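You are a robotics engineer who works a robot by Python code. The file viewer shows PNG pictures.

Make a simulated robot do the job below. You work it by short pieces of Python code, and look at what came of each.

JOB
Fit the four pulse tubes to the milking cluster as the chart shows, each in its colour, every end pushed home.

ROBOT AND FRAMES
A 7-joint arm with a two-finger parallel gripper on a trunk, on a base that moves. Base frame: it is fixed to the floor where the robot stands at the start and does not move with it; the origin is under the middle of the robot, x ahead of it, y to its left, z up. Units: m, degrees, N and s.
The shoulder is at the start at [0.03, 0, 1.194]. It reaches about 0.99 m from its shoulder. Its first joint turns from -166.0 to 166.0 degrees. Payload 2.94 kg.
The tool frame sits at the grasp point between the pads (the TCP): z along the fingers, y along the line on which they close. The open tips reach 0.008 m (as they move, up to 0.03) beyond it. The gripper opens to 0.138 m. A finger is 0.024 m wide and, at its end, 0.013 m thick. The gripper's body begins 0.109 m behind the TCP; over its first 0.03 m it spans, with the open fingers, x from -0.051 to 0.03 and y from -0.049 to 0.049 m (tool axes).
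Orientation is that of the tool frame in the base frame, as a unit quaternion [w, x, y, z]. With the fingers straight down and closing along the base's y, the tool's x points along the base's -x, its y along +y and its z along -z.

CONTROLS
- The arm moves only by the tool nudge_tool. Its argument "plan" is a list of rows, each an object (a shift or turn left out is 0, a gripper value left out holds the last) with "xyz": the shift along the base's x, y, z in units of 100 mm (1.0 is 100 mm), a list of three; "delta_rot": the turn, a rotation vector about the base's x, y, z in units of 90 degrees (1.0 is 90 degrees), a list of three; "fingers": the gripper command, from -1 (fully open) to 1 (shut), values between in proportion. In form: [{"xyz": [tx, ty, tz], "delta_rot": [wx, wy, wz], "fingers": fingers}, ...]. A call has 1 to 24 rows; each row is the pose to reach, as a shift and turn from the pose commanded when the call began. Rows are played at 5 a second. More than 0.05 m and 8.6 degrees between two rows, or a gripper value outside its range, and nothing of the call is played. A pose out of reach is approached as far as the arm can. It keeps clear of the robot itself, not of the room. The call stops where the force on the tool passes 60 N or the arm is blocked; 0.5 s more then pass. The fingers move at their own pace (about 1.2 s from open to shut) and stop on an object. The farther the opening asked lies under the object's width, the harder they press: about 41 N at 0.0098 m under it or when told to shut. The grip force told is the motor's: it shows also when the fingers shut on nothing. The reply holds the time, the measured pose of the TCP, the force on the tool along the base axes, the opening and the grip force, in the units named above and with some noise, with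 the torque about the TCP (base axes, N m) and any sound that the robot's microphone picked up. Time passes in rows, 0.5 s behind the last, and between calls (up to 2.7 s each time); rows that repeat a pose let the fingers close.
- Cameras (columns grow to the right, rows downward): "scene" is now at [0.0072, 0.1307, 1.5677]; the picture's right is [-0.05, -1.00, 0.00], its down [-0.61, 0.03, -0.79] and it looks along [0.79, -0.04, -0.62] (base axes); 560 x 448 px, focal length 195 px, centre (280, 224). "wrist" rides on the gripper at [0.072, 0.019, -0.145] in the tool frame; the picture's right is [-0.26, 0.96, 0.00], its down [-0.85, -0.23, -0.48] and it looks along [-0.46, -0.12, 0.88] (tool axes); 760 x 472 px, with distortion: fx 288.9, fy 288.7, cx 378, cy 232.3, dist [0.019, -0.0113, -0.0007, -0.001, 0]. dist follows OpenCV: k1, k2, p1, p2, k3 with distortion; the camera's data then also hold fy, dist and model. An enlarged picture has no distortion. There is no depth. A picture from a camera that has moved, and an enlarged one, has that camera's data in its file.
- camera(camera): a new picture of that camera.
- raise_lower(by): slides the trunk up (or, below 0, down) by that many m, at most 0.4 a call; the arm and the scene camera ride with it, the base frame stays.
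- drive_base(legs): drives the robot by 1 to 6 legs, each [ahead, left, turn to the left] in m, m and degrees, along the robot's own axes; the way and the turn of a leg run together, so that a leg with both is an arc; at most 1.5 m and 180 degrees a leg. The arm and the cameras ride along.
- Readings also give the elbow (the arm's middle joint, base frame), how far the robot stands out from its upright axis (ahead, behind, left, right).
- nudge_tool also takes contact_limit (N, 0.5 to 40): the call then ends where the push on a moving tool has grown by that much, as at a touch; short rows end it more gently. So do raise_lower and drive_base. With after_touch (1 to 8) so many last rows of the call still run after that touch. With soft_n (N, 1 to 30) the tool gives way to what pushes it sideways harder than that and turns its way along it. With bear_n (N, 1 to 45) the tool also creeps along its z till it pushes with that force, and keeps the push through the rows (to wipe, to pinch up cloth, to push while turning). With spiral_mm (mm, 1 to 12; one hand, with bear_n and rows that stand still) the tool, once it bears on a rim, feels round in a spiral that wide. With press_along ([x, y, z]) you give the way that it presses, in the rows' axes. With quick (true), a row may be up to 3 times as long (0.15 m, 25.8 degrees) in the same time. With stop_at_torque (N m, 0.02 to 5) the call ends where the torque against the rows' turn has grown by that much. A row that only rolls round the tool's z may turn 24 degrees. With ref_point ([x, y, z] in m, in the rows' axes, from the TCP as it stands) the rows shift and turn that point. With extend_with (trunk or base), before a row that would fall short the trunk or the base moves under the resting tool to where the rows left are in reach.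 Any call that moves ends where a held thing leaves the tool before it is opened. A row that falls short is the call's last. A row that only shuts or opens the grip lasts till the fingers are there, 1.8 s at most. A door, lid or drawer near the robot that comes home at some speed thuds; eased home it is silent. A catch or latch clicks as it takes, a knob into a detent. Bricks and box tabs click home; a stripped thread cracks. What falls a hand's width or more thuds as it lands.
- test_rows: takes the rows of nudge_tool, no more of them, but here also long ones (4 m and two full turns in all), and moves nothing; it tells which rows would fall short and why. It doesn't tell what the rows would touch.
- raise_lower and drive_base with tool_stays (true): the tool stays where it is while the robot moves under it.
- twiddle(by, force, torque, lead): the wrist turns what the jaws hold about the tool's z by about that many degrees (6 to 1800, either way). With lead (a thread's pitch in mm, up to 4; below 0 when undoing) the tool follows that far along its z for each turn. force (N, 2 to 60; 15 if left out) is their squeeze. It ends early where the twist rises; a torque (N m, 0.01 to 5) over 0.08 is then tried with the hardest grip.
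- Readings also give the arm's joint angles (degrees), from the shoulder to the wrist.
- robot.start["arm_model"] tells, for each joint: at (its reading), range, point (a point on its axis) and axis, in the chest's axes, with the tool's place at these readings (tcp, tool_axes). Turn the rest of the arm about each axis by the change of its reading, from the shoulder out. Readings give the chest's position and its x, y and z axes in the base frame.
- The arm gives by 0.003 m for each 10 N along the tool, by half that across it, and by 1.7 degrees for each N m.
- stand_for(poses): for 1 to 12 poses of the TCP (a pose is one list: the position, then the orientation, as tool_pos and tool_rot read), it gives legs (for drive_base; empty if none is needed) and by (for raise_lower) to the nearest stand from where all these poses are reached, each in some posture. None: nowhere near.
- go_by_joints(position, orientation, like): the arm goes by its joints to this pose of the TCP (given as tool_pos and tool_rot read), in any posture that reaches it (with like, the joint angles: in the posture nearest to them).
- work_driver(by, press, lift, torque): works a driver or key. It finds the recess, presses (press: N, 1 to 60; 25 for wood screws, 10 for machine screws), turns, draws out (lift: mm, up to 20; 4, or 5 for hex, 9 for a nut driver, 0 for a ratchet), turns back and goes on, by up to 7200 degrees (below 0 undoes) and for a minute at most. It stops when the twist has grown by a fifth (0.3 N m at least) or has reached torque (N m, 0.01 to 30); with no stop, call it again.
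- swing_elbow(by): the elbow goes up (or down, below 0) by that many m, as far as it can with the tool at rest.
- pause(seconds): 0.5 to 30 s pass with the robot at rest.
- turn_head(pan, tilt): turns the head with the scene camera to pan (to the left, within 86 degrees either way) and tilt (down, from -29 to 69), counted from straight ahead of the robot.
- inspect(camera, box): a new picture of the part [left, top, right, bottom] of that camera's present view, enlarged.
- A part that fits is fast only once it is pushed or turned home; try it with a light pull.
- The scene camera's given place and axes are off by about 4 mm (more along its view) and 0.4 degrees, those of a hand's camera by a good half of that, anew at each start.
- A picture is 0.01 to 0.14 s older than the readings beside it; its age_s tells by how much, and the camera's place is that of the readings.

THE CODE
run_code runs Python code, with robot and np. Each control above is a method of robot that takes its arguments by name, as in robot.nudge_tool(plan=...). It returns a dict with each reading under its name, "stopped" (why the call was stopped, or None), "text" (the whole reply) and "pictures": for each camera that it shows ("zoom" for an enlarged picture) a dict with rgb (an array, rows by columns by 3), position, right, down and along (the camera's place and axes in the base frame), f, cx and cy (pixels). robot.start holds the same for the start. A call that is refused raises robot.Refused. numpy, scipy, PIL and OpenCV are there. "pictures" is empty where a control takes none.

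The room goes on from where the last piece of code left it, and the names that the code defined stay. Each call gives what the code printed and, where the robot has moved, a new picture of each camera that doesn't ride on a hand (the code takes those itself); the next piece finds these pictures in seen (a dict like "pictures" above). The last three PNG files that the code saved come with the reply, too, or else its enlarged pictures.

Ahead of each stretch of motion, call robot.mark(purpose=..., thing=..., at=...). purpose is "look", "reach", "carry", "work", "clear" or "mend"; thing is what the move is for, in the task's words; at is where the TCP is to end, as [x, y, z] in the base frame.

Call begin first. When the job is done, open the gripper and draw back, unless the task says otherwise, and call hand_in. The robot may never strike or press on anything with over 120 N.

Request:
begin()

```text
The code runs in /workdir/runs/start0.
time: 0.0
tool_pos: [0.4158, 0.1157, 1.3901]
tool_rot: [0.001, 0.0, 1.0, 0.0]
wrist_force: [-0.1, -0.1, -0.1]
ft_torque: [0.01, 0.0, 0.01]
opening: 0.138
gripper_force: 0.0
joint angles: [-17.4, 5.7, -0.9, 71.3, 0.1, 102.9, 16.5]
elbow: [0.094, 0.0211, 1.5508]
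trunk travel left (down, up): [-0.414, 0.039]
robot x, y, heading: [-0.0007, -0.0025, -0.3]
stands out: [0.468, 0.283, 0.283, 0.283]
chest position: [0.0002, -0.0001, 1.1944]
chest axes: [[1.0, 0.0, 0.0], [0.0, 1.0, 0.0], [0.0, 0.0, 1.0]]
head pan, tilt: [-2.8, 38.0]
at 0 s; pictures: scene
```

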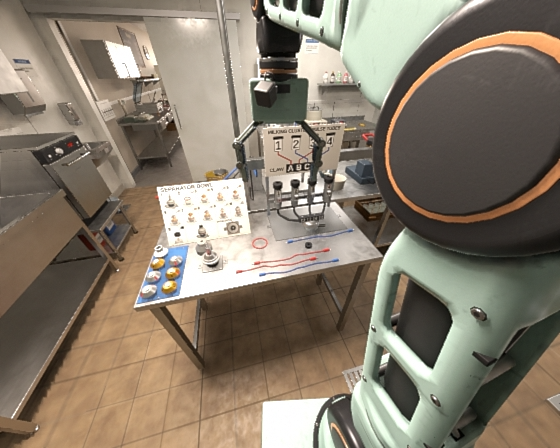

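```python
print(robot.start.keys())
print(robot.start['arm_model'])
from PIL import Image
def save(p,name):
    Image.fromarray(p['rgb']).save(name)
r=robot.inspect(camera='scene',box=[230,110,370,222]); save(r['pictures']['zoom'],'a.png'); print(r['text'], r['pictures']['zoom']['rgb'].shape)
r=robot.inspect(camera='scene',box=[225,170,375,290]); save(r['pictures']['zoom'],'b.png')
r=robot.camera(camera='wrist'); save(r['pictures']['wrist'],'c.png')
print({k:v for k,v in r['pictures']['wrist'].items() if k!='rgb'})
```

```text
dict_keys(['stopped', 'text', 'time', 'tool_pos', 'tool_rot', 'wrist_force', 'ft_torque', 'opening', 'gripper_force', 'joint angles', 'elbow', 'trunk travel left (down, up)', 'robot x, y, heading', 'stands out', 'chest position', 'chest axes', 'head pan, tilt', 'pictures', 'arm_model'])
{'at': [-17.38, 5.74, -0.94, 71.33, 0.09, 102.94, 16.48], 'range': [[-164.0, 164.0], [-84.0, 118.0], [-147.0, 147.0], [2.0, 147.0], [-164.0, 164.0], [-115.0, 115.0], [-172.0, 172.0]], 'point': [[0.03, 0.0, -0.14], [0.03, 0.0, 0.0], [0.0403, 0.0032, 0.1075], [0.097, 0.0204, 0.3548], [0.1943, 0.0492, 0.4132], [0.4168, 0.115, 0.4665], [0.4168, 0.115, 0.3965]], 'axis': [[0.0, 0.0, -1.0], [-0.2988, 0.9543, 0.0], [0.0954, 0.0299, 0.995], [-0.2832, 0.9591, -0.0016], [0.9346, 0.2763, 0.2239], [-0.2835, 0.959, 0.0], [-0.0001, -0.0001, -1.0]], 'slides': [False, False, False, False, False, False, False], 'tcp': [0.4167, 0.115, 0.1945], 'tool_axes': [[-1.0, 0.0002, 0.0001], [0.0002, 1.0, -0.0001], [-0.0001, -0.0001, -1.0]]}
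4.00 times; it has an f, cx and cy of its own (448, 560, 3)
{'position': array([0.3449, 0.134 , 1.5333]), 'right': array([ 2.618e-01,  9.651e-01, -7.000e-04]), 'down': array([ 0.8494, -0.2301,  0.4751]), 'along': array([ 0.4584, -0.1249, -0.8799]), 'f': 288.9, 'cx': 378.0, 'cy': 232.3, 'fy': 288.7, 'dist': array([ 0.019 , -0.0113, -0.0007, -0.001 ,  0.    ]), 'model': 'radial', 'age_s': 0.03}
at 0 s; pictures: a.png, b.png, c.png
```

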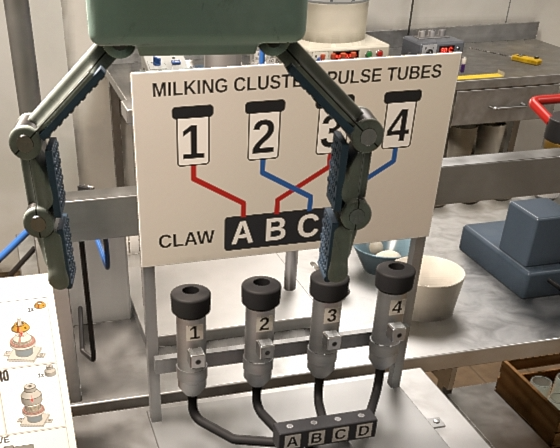

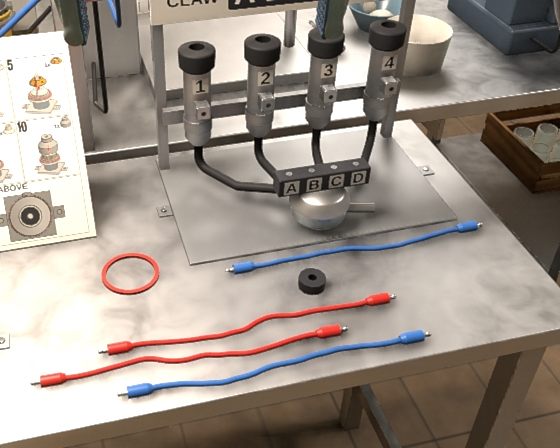

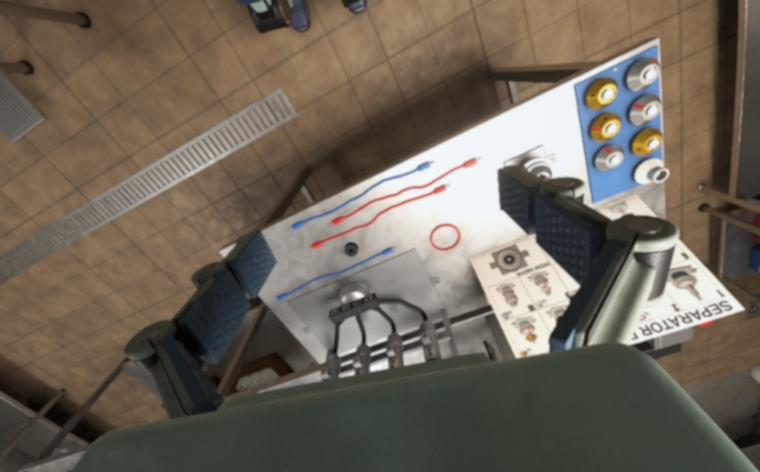

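```python
S0=robot.camera(camera='scene')['pictures']['scene']
W0=robot.camera(camera='wrist')['pictures']['wrist']
def zoom(cam,box,name=None,up=1):
    p=robot.inspect(camera=cam,box=[int(b) for b in box])['pictures']['zoom']
    if name:
        im=Image.fromarray(p['rgb'])
        if up!=1: im=im.resize((int(im.width*up),int(im.height*up)),Image.LANCZOS)
        im.save(name)
    return p
Z1=zoom('scene',[268,168,343,228],'a.png',2)
Z2=zoom('scene',[283,215,358,275],'b.png',2)
Z3=zoom('wrist',[300,275,460,375],'c.png',1.5)
for z in (Z1,Z2,Z3): print({k:v for k,v in z.items() if k!='rgb'}, z['rgb'].shape)
```

```text
{'position': array([0.0072, 0.1307, 1.5677]), 'right': array([-0.0496, -0.9988,  0.    ]), 'down': array([-0.6144,  0.0305, -0.7884]), 'along': array([ 0.7874, -0.0391, -0.6152]), 'f': 1453.5, 'cx': 89.6, 'cy': 418.1, 'age_s': 0.022} (448, 560, 3)
{'position': array([0.0072, 0.1307, 1.5677]), 'right': array([-0.0496, -0.9988,  0.    ]), 'down': array([-0.6144,  0.0305, -0.7884]), 'along': array([ 0.7874, -0.0391, -0.6152]), 'f': 1453.5, 'cx': -22.4, 'cy': 67.2, 'age_s': 0.022} (448, 560, 3)
{'position': array([0.3449, 0.134 , 1.5333]), 'right': array([ 2.618e-01,  9.651e-01, -7.000e-04]), 'down': array([ 0.8494, -0.2301,  0.4751]), 'along': array([ 0.4584, -0.1249, -0.8799]), 'f': 1370.0, 'cx': 370.2, 'cy': -202.6, 'age_s': 0.03} (473, 760, 3)
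at 0 s; pictures: a.png, b.png, c.png
```

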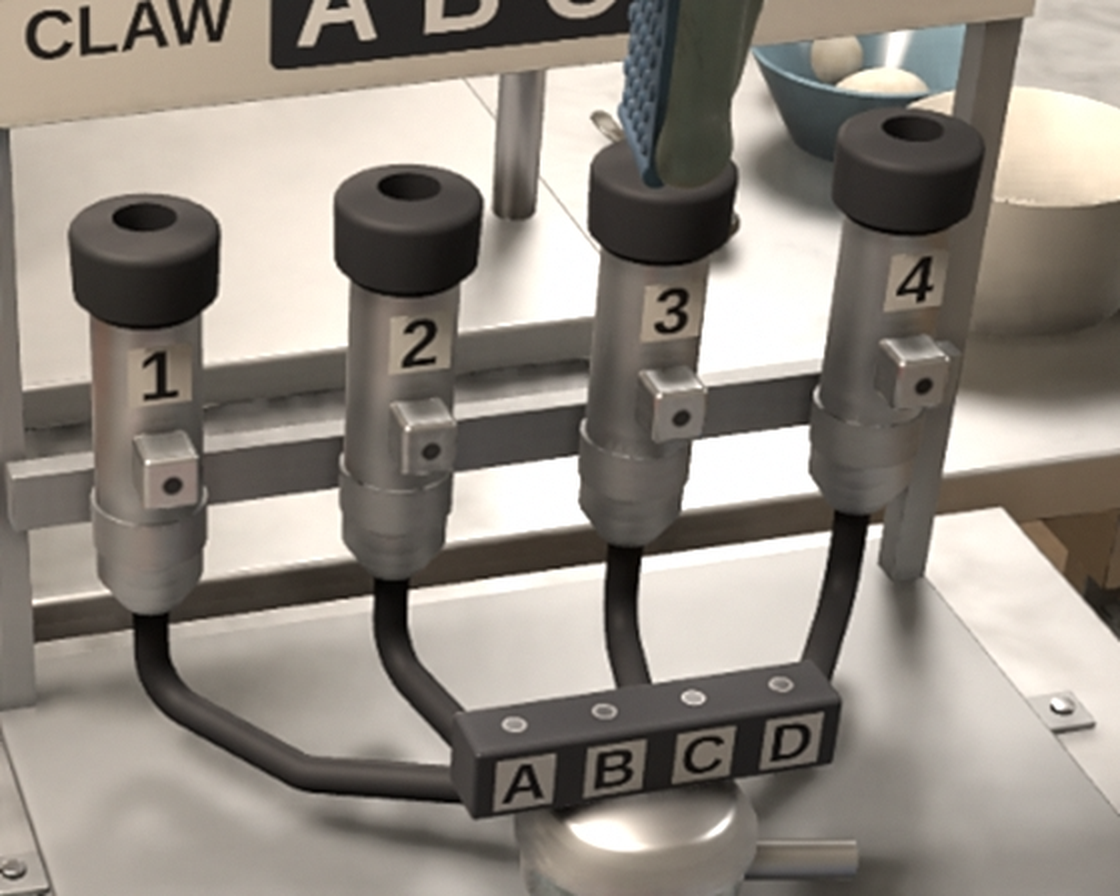

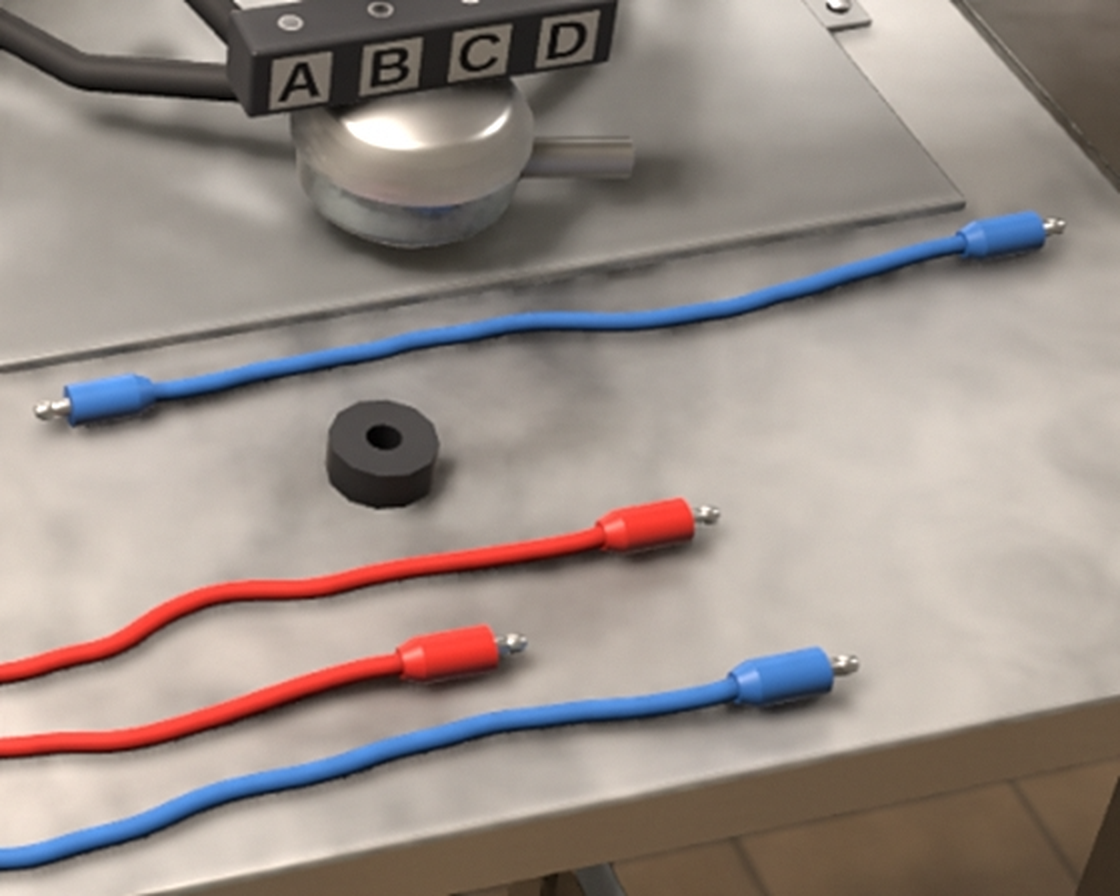

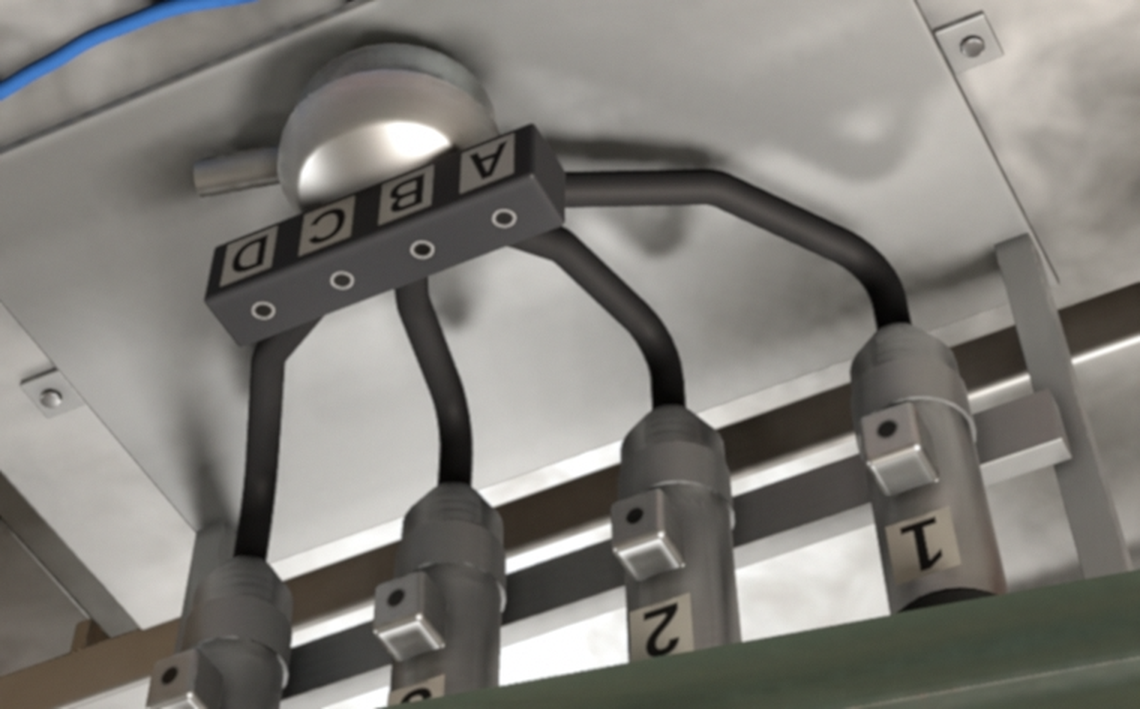

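```python
import cv2
from scipy.spatial.transform import Rotation as Rot
np.set_printoptions(precision=4,suppress=True)
def ray(p,u,v):
    if 'dist' in p and p.get('dist') is not None:
        K=np.array([[p['f'],0,p['cx']],[0,p.get('fy',p['f']),p['cy']],[0,0,1]])
        x,y=cv2.undistortPoints(np.array([[[u,v]]],float),K,np.array(p['dist']))[0,0]
    else:
        x=(u-p['cx'])/p['f'];y=(v-p['cy'])/p['f']
    d=np.array(p['along'])+x*np.array(p['right'])+y*np.array(p['down'])
    return np.array(p['position'],float),d/np.linalg.norm(d)
def proj(p,X):
    d=np.array(X)-p['position']
    c=np.array([d@p['right'],d@p['down'],d@p['along']])
    if 'dist' in p and p.get('dist') is not None:
        K=np.array([[p['f'],0,p['cx']],[0,p.get('fy',p['f']),p['cy']],[0,0,1]])
        return cv2.projectPoints(c[None],np.zeros(3),np.zeros(3),K,np.array(p['dist']))[0][0,0]
    return np.array([p['cx']+p['f']*c[0]/c[2],p['cy']+p['f']*c[1]/c[2]])
def tri(rs):
    A=np.zeros((3,3));b=np.zeros(3)
    for o,d in rs:
        M=np.eye(3)-np.outer(d,d);A+=M;b+=M@o
    X=np.linalg.solve(A,b)
    return X,[np.linalg.norm(np.cross(X-o,d)) for o,d in rs]
def onz(r,z):
    o,d=r;return o+d*(z-o[2])/d[2]
sc={'1':(172,485),'2':(431,451),'3':(681,417),'4':(924,386),'A':(514,724),'B':(604,711),'C':(693,698),'D':(781,684),'bl':(12,867),'br':(1063,705)}
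wr={'1':(887,429),'2':(635,515),'3':(396,598),'4':(170,676),'A':(504,218),'B':(422,249),'C':(342,280),'D':(263,310),'bl':(972,46),'br':(51,398)}
P0={}
for k in sc:
    X,e=tri([ray(Z1,sc[k][0]/2,sc[k][1]/2),ray(Z3,wr[k][0]/1.5,wr[k][1]/1.5)]);P0[k]=X;print(k,X,np.array(e))
Z4=zoom('scene',[228,235,303,295],'a.png',2)
Z5=zoom('wrist',[270,205,430,305],'b.png',1.5)
Z6=zoom('wrist',[350,140,510,240],'c.png',1.5)
```

```text
1 [0.9495 0.0911 0.9989] [0.0044 0.0044]
2 [ 0.9769 -0.0105  0.9936] [0.0044 0.0044]
3 [ 1.0035 -0.1138  0.9899] [0.004 0.004]
4 [ 1.0314 -0.2193  0.9849] [0.0037 0.0037]
A [ 0.8629 -0.0306  0.9453] [0.0038 0.0038]
B [ 0.8713 -0.0654  0.9438] [0.0037 0.0037]
C [ 0.8804 -0.1006  0.9418] [0.0037 0.0037]
D [ 0.8875 -0.1352  0.9418] [0.0036 0.0036]
bl [0.8979 0.1563 0.8594] [0.0044 0.0044]
br [ 1.009  -0.2968  0.8395] [0.0042 0.0042]
at 0 s; pictures: a.png, b.png, c.png
```

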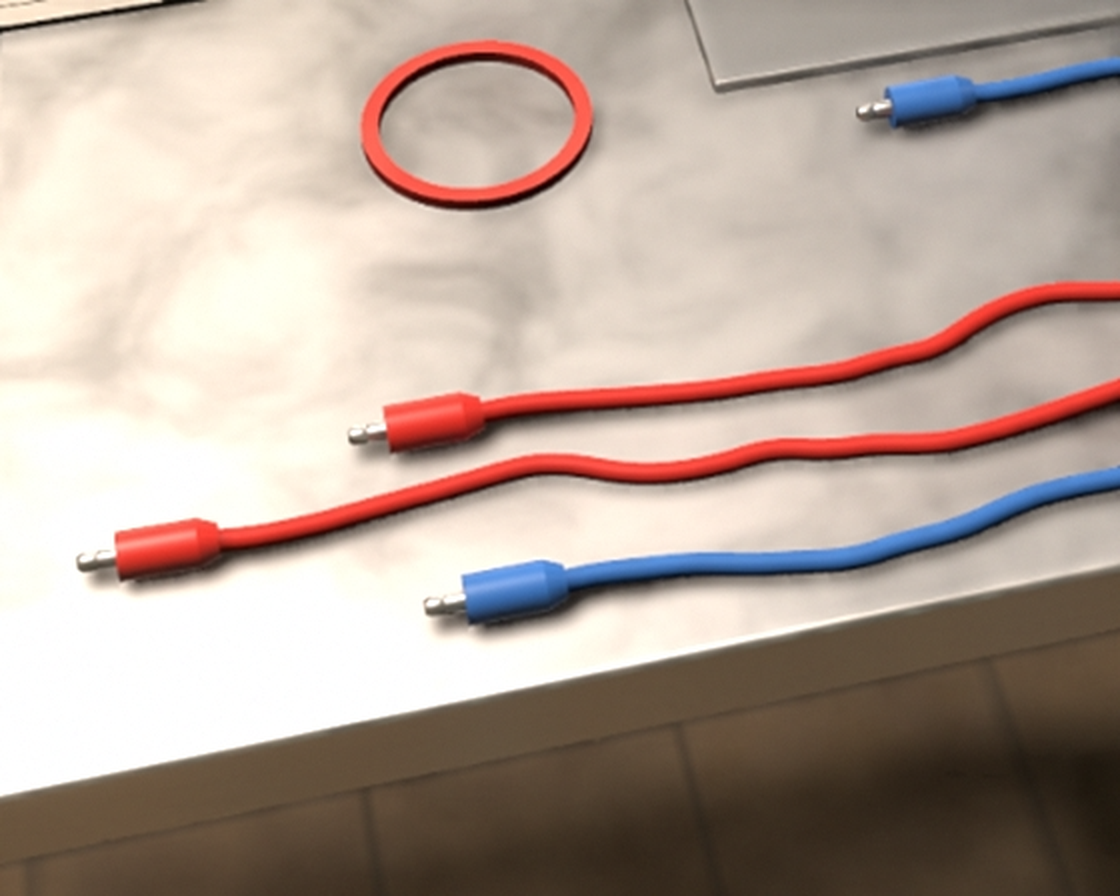

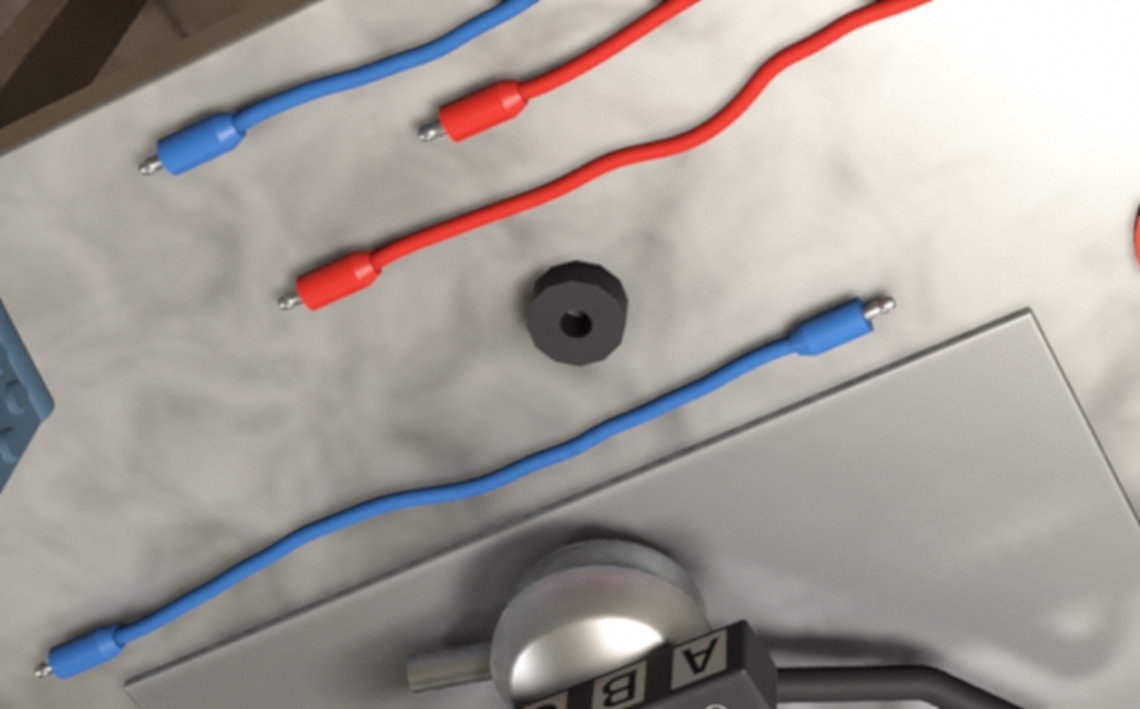

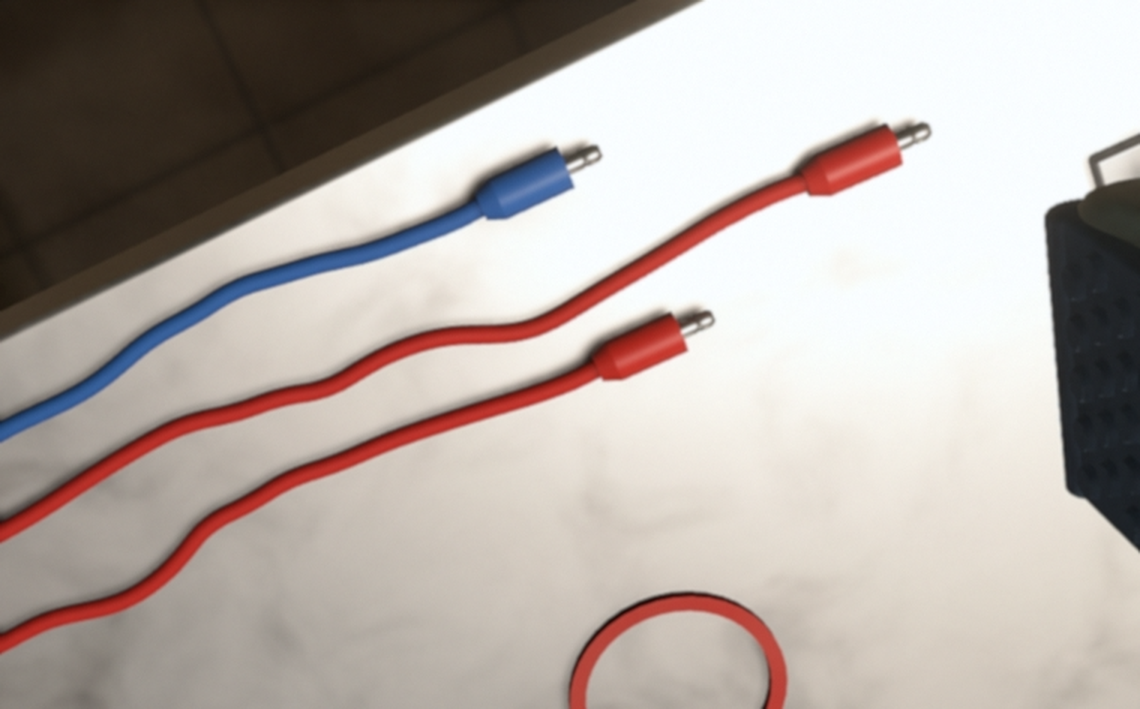

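```python
obs={
'BnR':(Z2,[(859,663),(830,668),(730,688)],Z5,[(139,170),(165,157),(240,124)]),
'R2R':(Z2,[(527,642),(497,646),(398,663)],Z5,[(418,134),(446,124),(524,92)]),
'R1R':(Z2,[(720,514),(692,518),(600,537)],Z5,[(278,304),(304,293),(377,260)]),
'BfR':(Z2,[(1065,225),(1042,229),(960,243)],Z5,[(35,673),(55,663),(120,635)]),
'BfL':(Z2,[(35,410),(68,405),(155,390)],Z5,[(895,302),(866,313),(793,343)]),
'BnL':(Z4,[(424,606),(465,600),(567,580)],Z6,[(602,152),(566,167),(478,206)]),
'R2L':(Z4,[(77,563),(117,556),(219,538)],Z6,[(932,129),(896,144),(804,181)]),
'R1L':(Z4,[(348,436),(387,430),(483,411)],Z6,[(715,317),(681,330),(595,367)]),
}
E0={}
for k,(za,pa,zb,pb) in obs.items():
    Xs=[tri([ray(za,a[0]/2,a[1]/2),ray(zb,b[0]/1.5,b[1]/1.5)])[0] for a,b in zip(pa,pb)]
    Ys=[onz(ray(zb,b[0]/1.5,b[1]/1.5),0.855) for b in pb]
    E0[k]=Ys
    print(k,*Xs); print('    ',*Ys, np.linalg.norm(Ys[0]-Ys[1]),np.linalg.norm(Ys[2]-Ys[1]), np.degrees(np.arctan2(*(Ys[0]-Ys[2])[[1,0]])))
print('donut',tri([ray(Z2,384/2,437/2),ray(Z5,576/1.5,323/1.5)]))
for (u,v) in [(135,305),(383,258),(333,203)]:
    print(onz(ray(S0,u,v),0.85))
zoom('scene',[120,160,400,384],'a.png',2)
zoom('scene',[300,118,350,180],'b.png',1)
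```

```text
BnR [ 0.6291 -0.191   0.8519] [ 0.6261 -0.1796  0.8531] [ 0.6209 -0.1467  0.852 ]
     [ 0.6272 -0.1865  0.855 ] [ 0.6246 -0.1749  0.855 ] [ 0.6191 -0.1427  0.855 ] 0.011839389168707854 0.032681573668999465 -79.59008371249615
R2R [ 0.6407 -0.0839  0.8552] [ 0.6397 -0.0732  0.8548] [ 0.6349 -0.0407  0.8542]
     [ 0.6403 -0.0806  0.855 ] [ 0.6391 -0.0692  0.855 ] [ 0.6342 -0.0372  0.855 ] 0.011460644859704733 0.03234705835328626 -81.99100936441141
R1R [ 0.6985 -0.1632  0.8511] [ 0.6962 -0.1521  0.8518] [ 0.6898 -0.1193  0.8511]
     [ 0.6957 -0.1581  0.855 ] [ 0.6937 -0.1465  0.855 ] [ 0.6871 -0.1141  0.855 ] 0.01172922541510147 0.03304581009296059 -78.99682233903863
BfR [ 0.8517 -0.3395  0.8446] [ 0.8481 -0.3284  0.8458] [ 0.8393 -0.293   0.8478]
     [ 0.8425 -0.3283  0.855 ] [ 0.8396 -0.3176  0.855 ] [ 0.8325 -0.2844  0.855 ] 0.011065517610503336 0.033996597959636464 -77.2621851211426
BfL [0.756  0.0692 0.8575] [0.7581 0.0573 0.8574] [0.7643 0.026  0.8571]
     [0.7573 0.073  0.855 ] [0.7593 0.061  0.855 ] [0.7652 0.0301 0.855 ] 0.012195582349510584 0.03147500433610327 100.34355602492765
BnL [0.5482 0.2114 0.8612] [0.5503 0.1993 0.8604] [0.5555 0.1689 0.861 ]
     [0.5503 0.2156 0.855 ] [0.5522 0.2031 0.855 ] [0.5575 0.1722 0.855 ] 0.012567231258816574 0.03137501501525254 99.33288354852606
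R2L [0.568  0.3158 0.8633] [0.5699 0.304  0.8633] [0.574  0.2736 0.8644]
     [0.5713 0.322  0.855 ] [0.5732 0.31   0.855 ] [0.5776 0.279  0.855 ] 0.012142323403179549 0.03129544602025698 98.3738682806461
R1L [0.6141 0.2384 0.8615] [0.6156 0.2264 0.8618] [0.621  0.1961 0.8625]
     [0.6171 0.2434 0.855 ] [0.6187 0.2313 0.855 ] [0.6243 0.2002 0.855 ] 0.01215510528989471 0.031584565854457014 99.4810236704986
donut (array([ 0.7305, -0.0509,  0.8624]), [np.float64(0.003614329226329202), np.float64(0.0036143292263291576)])
[0.44   0.6766 0.85  ]
[ 0.6305 -0.4052  0.85  ]
[ 1.1446 -0.2947  0.85  ]
at 0 s; pictures: a.png, b.png
```

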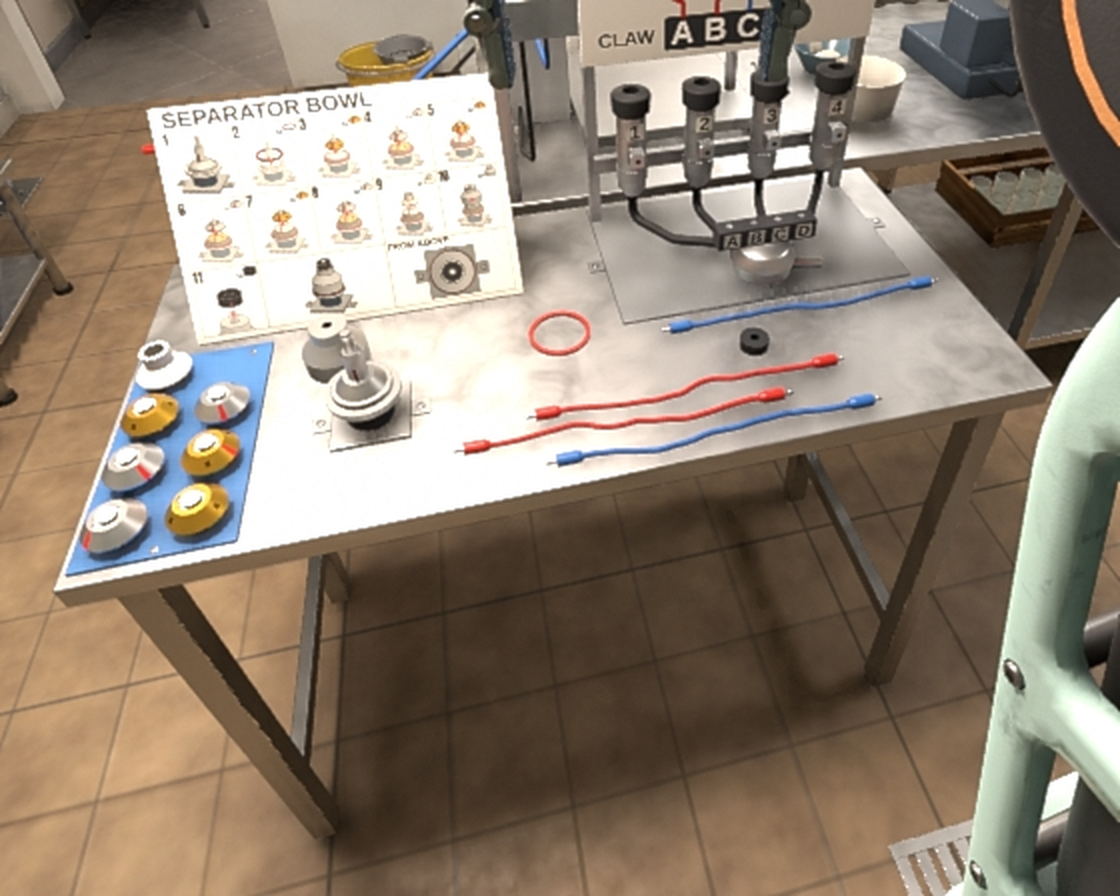

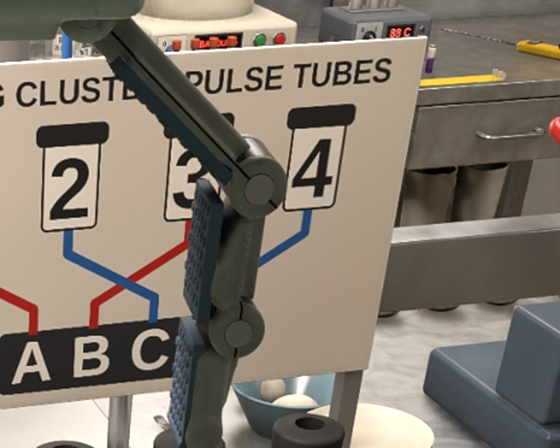

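```python
from scipy.optimize import least_squares
from scipy.spatial.transform import Slerp
AM=robot.start['arm_model']
def fk(q):
    R=np.eye(3);t=np.zeros(3);pts=[]
    for i in range(7):
        a=np.array(AM['axis'][i]);a=a/np.linalg.norm(a);p=np.array(AM['point'][i])
        pts.append(R@p+t)
        Ri=Rot.from_rotvec(a*np.radians(q[i]-AM['at'][i])).as_matrix()
        t=R@(p-Ri@p)+t;R=R@Ri
    return R@np.array(AM['tcp'])+t,R@np.array(AM['tool_axes']).T,pts
LO,HI=np.array(AM['range']).T
def ik(p,R,chest,q0):
    q0=np.clip(q0,LO+1,HI-1)
    def f(q):
        pp,RR,_=fk(q)
        return np.r_[(pp+chest-p)*1000,Rot.from_matrix(RR@R.T).as_rotvec()*300,(q-q0)*0.003,q[2]*0.01]
    s=least_squares(f,q0,bounds=(LO,HI));return s.x,np.linalg.norm(s.fun[:6])
def q2R(q): return Rot.from_quat([q[1],q[2],q[3],q[0]]).as_matrix()
def R2q(R):
    x,y,z,w=Rot.from_matrix(R).as_quat();return [w,x,y,z]
def unit(v): v=np.array(v,float);return v/np.linalg.norm(v)
def hd(deg): return np.array([np.cos(np.radians(deg)),np.sin(np.radians(deg)),0])
UP=np.array([0,0,1.])
def toolR(a,n,th,side):
    # a: plug axis toward tip, n: side the hand is on, th: lean, side=+1 camera on the tip side
    th=np.radians(th);z=np.sin(th)*a-np.cos(th)*n;x=side*(np.cos(th)*a+np.sin(th)*n)
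    return np.c_[x,np.cross(z,x),z]
chest=np.array([0.24,-0.08,1.194]);q0=np.array(robot.start['joint angles'])
def chk(name,c,R):
    q,e=ik(np.array(c)-0.022*R[:,2],R,chest,np.array([0,40,0,80,0,50,0.]));print(name,np.round(q),round(e,1))
for k in '1234': chk(k,P0[k]-0.015*hd(14),toolR(hd(14),UP,25,-1))
for k in 'AD':
    for n in (104,149,194,239,284): chk(k+str(n),P0[k]+0.015*UP,toolR(-UP,hd(n),40,1))
for k,Y in E0.items():
    a=unit(Y[0]-Y[2])
    chk(k+' cup',Y[1]-0.015*a,toolR(a,UP,25,-1));chk(k+' claw',Y[1]-0.015*a,toolR(a,UP,40,1))
for c,h in [((0.78,-0.15,0.857),130),((0.78,-0.25,0.857),194),((0.72,0.15,0.857),150),((0.7,0.0,0.857),194)]:
    chk('second',c,toolR(hd(h),UP,40,1))
```

```text
1 [-14.  40.   1.  86.  -1.  29.   1.] 0.0
2 [ -2.  43.   2.  83.   6.  30. -15.] 0.0
3 [  8.  47.   3.  75.  12.  35. -29.] 0.0
4 [ 17.  56.   2.  59.  15.  44. -38.] 0.0
A104 [-30.  57.  -6.  76. -47.  69. 129.] 0.0
A149 [-67.  58. -57. 116.  38.  -0.  31.] 0.0
A194 [  3.  35.   2. 127. -20. -32.   6.] 0.0
A239 [  20.   45.    5.  102.   73.   48. -136.] 0.0
A284 [  17.   69.    6.   51.   37.   88. -128.] 0.0
D104 [-20.  56.  -7.  80. -53.  61. 126.] 0.0
D149 [-12.  39.  -4. 117.  60. -32. -25.] 0.0
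D194 [ 19.  38.   4. 120. -44. -31.  18.] 0.0
D239 [  30.   52.    6.   87.   60.   55. -128.] 0.0
D284 [  22.   88.    2.   11.   40.  109. -122.] 10.6
BnR cup [-41.  44. -37. 134.  -1.   9.  93.] 0.0
BnR claw [-19.  44.  -1. 132. -77.  40.  -6.] 0.0
R2R cup [-35.  40. -13. 125. -36.  27. 140.] 0.0
R2R claw [-32.  47.  -0. 119. -54.  47. -17.] 0.0
R1R cup [-23.  42. -14. 121. -41.  24. 130.] 0.0
R1R claw [-20.  48.  -1. 118. -66.  43. -21.] 0.0
BfR cup [  3.  54. -11.  89. -29.  31.  93.] 0.0
BfR claw [  2.  56.  -3.  93. -67.  39. -49.] 0.0
BfL cup [   7.   51.   10.   98.   26.   40. -122.] 0.0
BfL claw [ 8. 57.  2. 92. 47. 55. 37.] 0.0
BnL cup [  9.  45.  38. 133. -18.   4. -63.] 0.0
BnL claw [-12.  44.   2. 133.  92.  38.   4.] 0.0
R2L cup [-11.  47.  32. 120.   2.   8. -68.] 0.0
R2L claw [-27.  46.   3. 123.  97.  35.  16.] 0.0
R1L cup [  -3.   45.   25.  120.   28.   15. -105.] 0.0
R1L claw [-13.  47.   3. 120.  80.  38.  20.] 0.0
second [19. 76.  0. 48. 19. 92. 26.] 0.0
second [ 10.  93.  -1.  13. -15. 111. -25.] 0.0
second [-12.  69.   2.  64.  25.  80.  31.] 0.0
second [-11.  68.   0.  65.  -2.  87.  -2.] 0.0
at 0 s; pictures: none, as the robot has not moved
```

```python
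def chk(name,c,R):
    out=[]
    for ch in chs:
        q,e=ik(np.array(c)-0.022*R[:,2],R,np.array(ch),np.array([0,20,0,80,0,70,0.]));out.append(str(np.round(q).astype(int))+' %.0f'%e)
    print(name.ljust(9),*out)
chs=[(0.24,-0.08,1.04),(0.24,-0.08,0.96)]
for k in '14': chk(k,P0[k]-0.015*hd(14),toolR(hd(14),UP,25,-1))
for k in 'AD':
    for n in (104,149,194,239,284): chk(k+str(n),P0[k]+0.015*UP,toolR(-UP,hd(n),45,1))
for k in ('BnR','R2R','BfR','BfL'):
    Y=E0[k];a=unit(Y[0]-Y[2])
    chk(k+' cup',Y[1]-0.015*a,toolR(a,UP,25,-1));chk(k+' claw',Y[1]-0.015*a,toolR(a,UP,45,1))
for c,h in [((0.78,-0.15,0.857),130),((0.78,-0.25,0.857),194),((0.72,0.15,0.857),150),((0.7,0.0,0.857),194)]:
    chk('second',c,toolR(hd(h),UP,45,1))
```

```text
1         [-14  31   1  75  -1  49   1] 0 [-14  30   1  64   0  61   0] 0
4         [ 16  50   1  44  12  64 -33] 0 [ 16  57   1  18  11  83 -28] 0
A104      [-27  42  -4  73 -43  79 114] 0 [-27  38  -3  66 -42  87 107] 0
A149      [-22  20  -1 110 -64  37 101] 0 [-21  14  -1 104 -53  44  85] 0
A194      [  4  13   4 121  74   9 -84] 0 [  1   6   1 114  32  18 -41] 0
A239      [  17   28    3   98   54   54 -107] 0 [ 17  22   2  92  49  62 -97] 0
A284      [  15   55    5   50   36   97 -118] 0 [  15   54    4   38   38  107 -110] 0
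D104      [-17  40  -4  77 -46  70 109] 0 [-17  36  -4  70 -44  78 101] 0
D149      [ -9  20  -3 111 -67  27  94] 0 [ -8  14  -2 105 -50  34  74] 0
D194      [ 16  18   2 113  70  20 -90] 0 [ 15  12   1 107  46  27 -64] 0
D239      [  27   36    3   84   49   64 -107] 0 [ 26  32   3  77  46  71 -99] 0
D284      [  24   75   27   11   15  115 -111] 10 [  28   68   47   16    0  115 -104] 25
BnR cup   [ -9  11  -2 134 -39  41 118] 0 [ -7   1   0 129 -32  53 107] 0
BnR claw  [-20  21   1 134 -59  55 -31] 0 [-20   9   2 132 -51  63 -45] 0
R2R cup   [-25  17  -2 125 -32  50 128] 0 [-23   8   0 120 -28  62 121] 0
R2R claw  [-33  28   2 121 -45  65 -31] 0 [-32  18   2 118 -42  73 -40] 0
BfR cup   [  7  38  -6  89 -27  46  84] 0 [  8  32  -4  84 -25  56  79] 0
BfR claw  [  1  40  -1  97 -62  50 -60] 0 [  2  32  -1  95 -56  55 -70] 0
BfL cup   [   3   33    5   97   26   57 -115] 0 [   2   27    4   93   25   67 -111] 0
BfL claw  [ 9 41  0 94 45 70 45] 0 [ 8 34  0 91 43 77 52] 0
second    [ 20  66   0  44  22 109  30] 0 [ 30  64  32  40   1 115  45] 0
second    [  3  74 -23  30   0 115 -33] 16 [  0  64 -28  38   0 115 -36] 32
second    [-11  57   1  62  27  96  36] 0 [-11  52   1  59  28 104  40] 0
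second    [-11  58   0  61  -2 106  -2] 0 [-11  52   0  58  -2 115  -2] 0
at 0 s; pictures: none, as the robot has not moved
```

```python
robot.mark(purpose='reach',thing='blue pulse tube',at=[0.666,0.016,1.22])
r=robot.drive_base(legs=[[0.25,-0.10,0]]);print(r['text'])
V={}
def zat(cam,X,name=None,w=None,up=1.5,base=None):
    p=base or robot.camera(camera=cam)['pictures'][cam]
    H,W=p['rgb'].shape[:2]
    w=w or W/6;h=w*H/W
    u,v=proj(p,X)
    l=int(np.clip(u-w/2,0,W-w));t=int(np.clip(v-h/2,0,H-h))
    return zoom(cam,[l,t,l+round(w),t+round(h)],name,up)
V['w1']=zat('wrist',(0.9,-0.07,0.96),'a.png',w=220)
r=robot.raise_lower(by=-0.17);print(r['text']);last=r
save(robot.camera(camera='wrist')['pictures']['wrist'],'b.png')
```

```text
time: 2.2
tool_pos: [0.6671, 0.0163, 1.3877]
tool_rot: [0.001, 0.0, 1.0, 0.0]
wrist_force: [-0.8, 0.6, 0.6]
ft_torque: [0.05, 0.02, 0.03]
opening: 0.138
gripper_force: 0.1
joint angles: [-17.4, 5.7, -0.9, 71.3, 0.1, 102.9, 16.5]
elbow: [0.347, -0.0781, 1.5468]
trunk travel left (down, up): [-0.414, 0.039]
robot x, y, heading: [0.2509, -0.0994, 0.1]
stands out: [0.468, 0.283, 0.283, 0.283]
chest position: [0.2507, -0.098, 1.1942]
chest axes: [[1.0, -0.0001, -0.0003], [0.0001, 1.0, 0.0001], [0.0003, -0.0001, 1.0]]
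head pan, tilt: [-2.8, 38.0]
time: 4.8
tool_pos: [0.667, 0.0163, 1.2189]
tool_rot: [0.001, 0.0, 1.0, 0.0]
wrist_force: [0.2, 0.2, 0.4]
ft_torque: [0.0, -0.01, -0.02]
opening: 0.138
gripper_force: 0.0
joint angles: [-17.9, 5.8, -1.6, 71.2, 0.2, 103.1, 16.4]
elbow: [0.3488, -0.0777, 1.3797]
trunk travel left (down, up): [-0.244, 0.209]
robot x, y, heading: [0.2514, -0.0996, 0.1]
stands out: [0.468, 0.283, 0.283, 0.283]
chest position: [0.2493, -0.0987, 1.0248]
chest axes: [[1.0, 0.0, -0.0001], [0.0, 1.0, 0.0], [0.0001, 0.0, 1.0]]
head pan, tilt: [-2.8, 38.0]
at 5 s; pictures: scene, a.png, b.png
```

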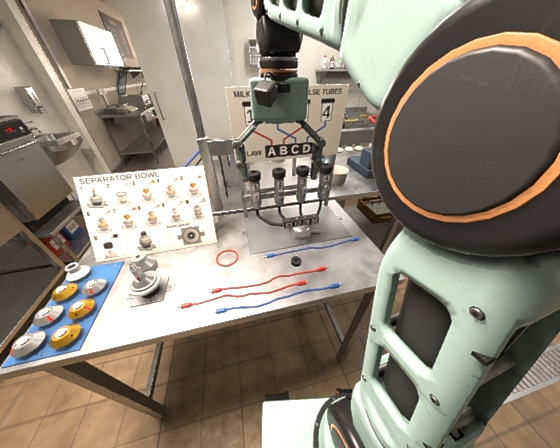

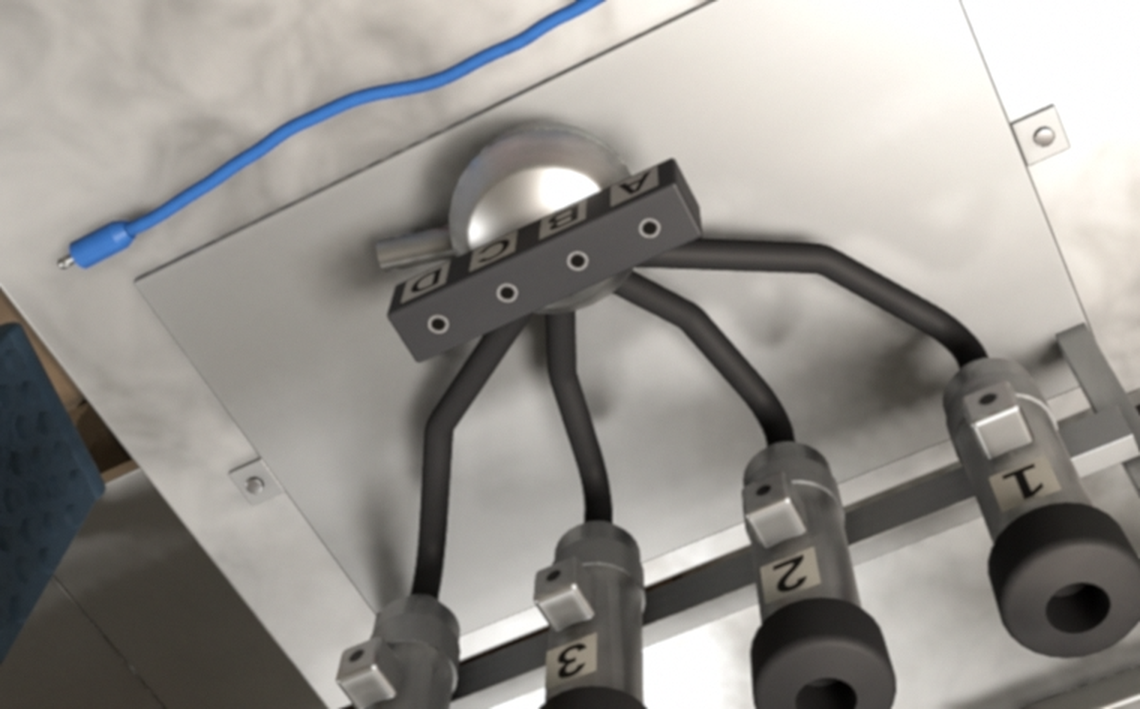

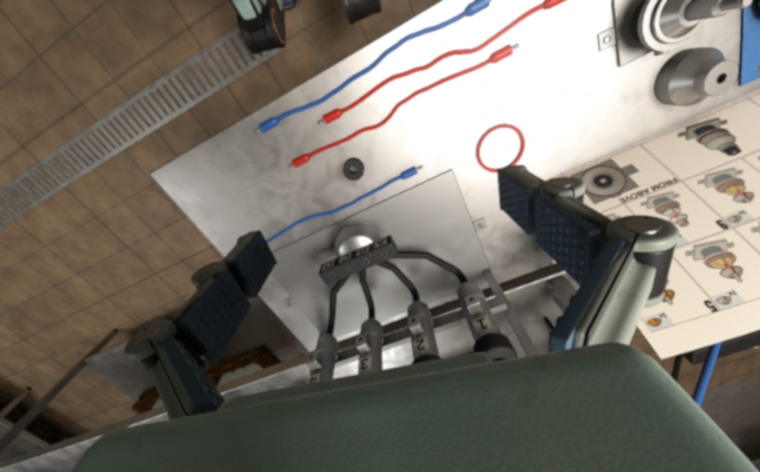

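```python
V['w2']=zat('wrist',(0.92,-0.03,0.96),'a.png',w=230)
V['s2']=zoom('scene',[238,160,351,250],'b.png',2)
zoom('scene',[220,75,360,187],'c.png',1)
```

```text
at 5 s; pictures: a.png, b.png, c.png
```

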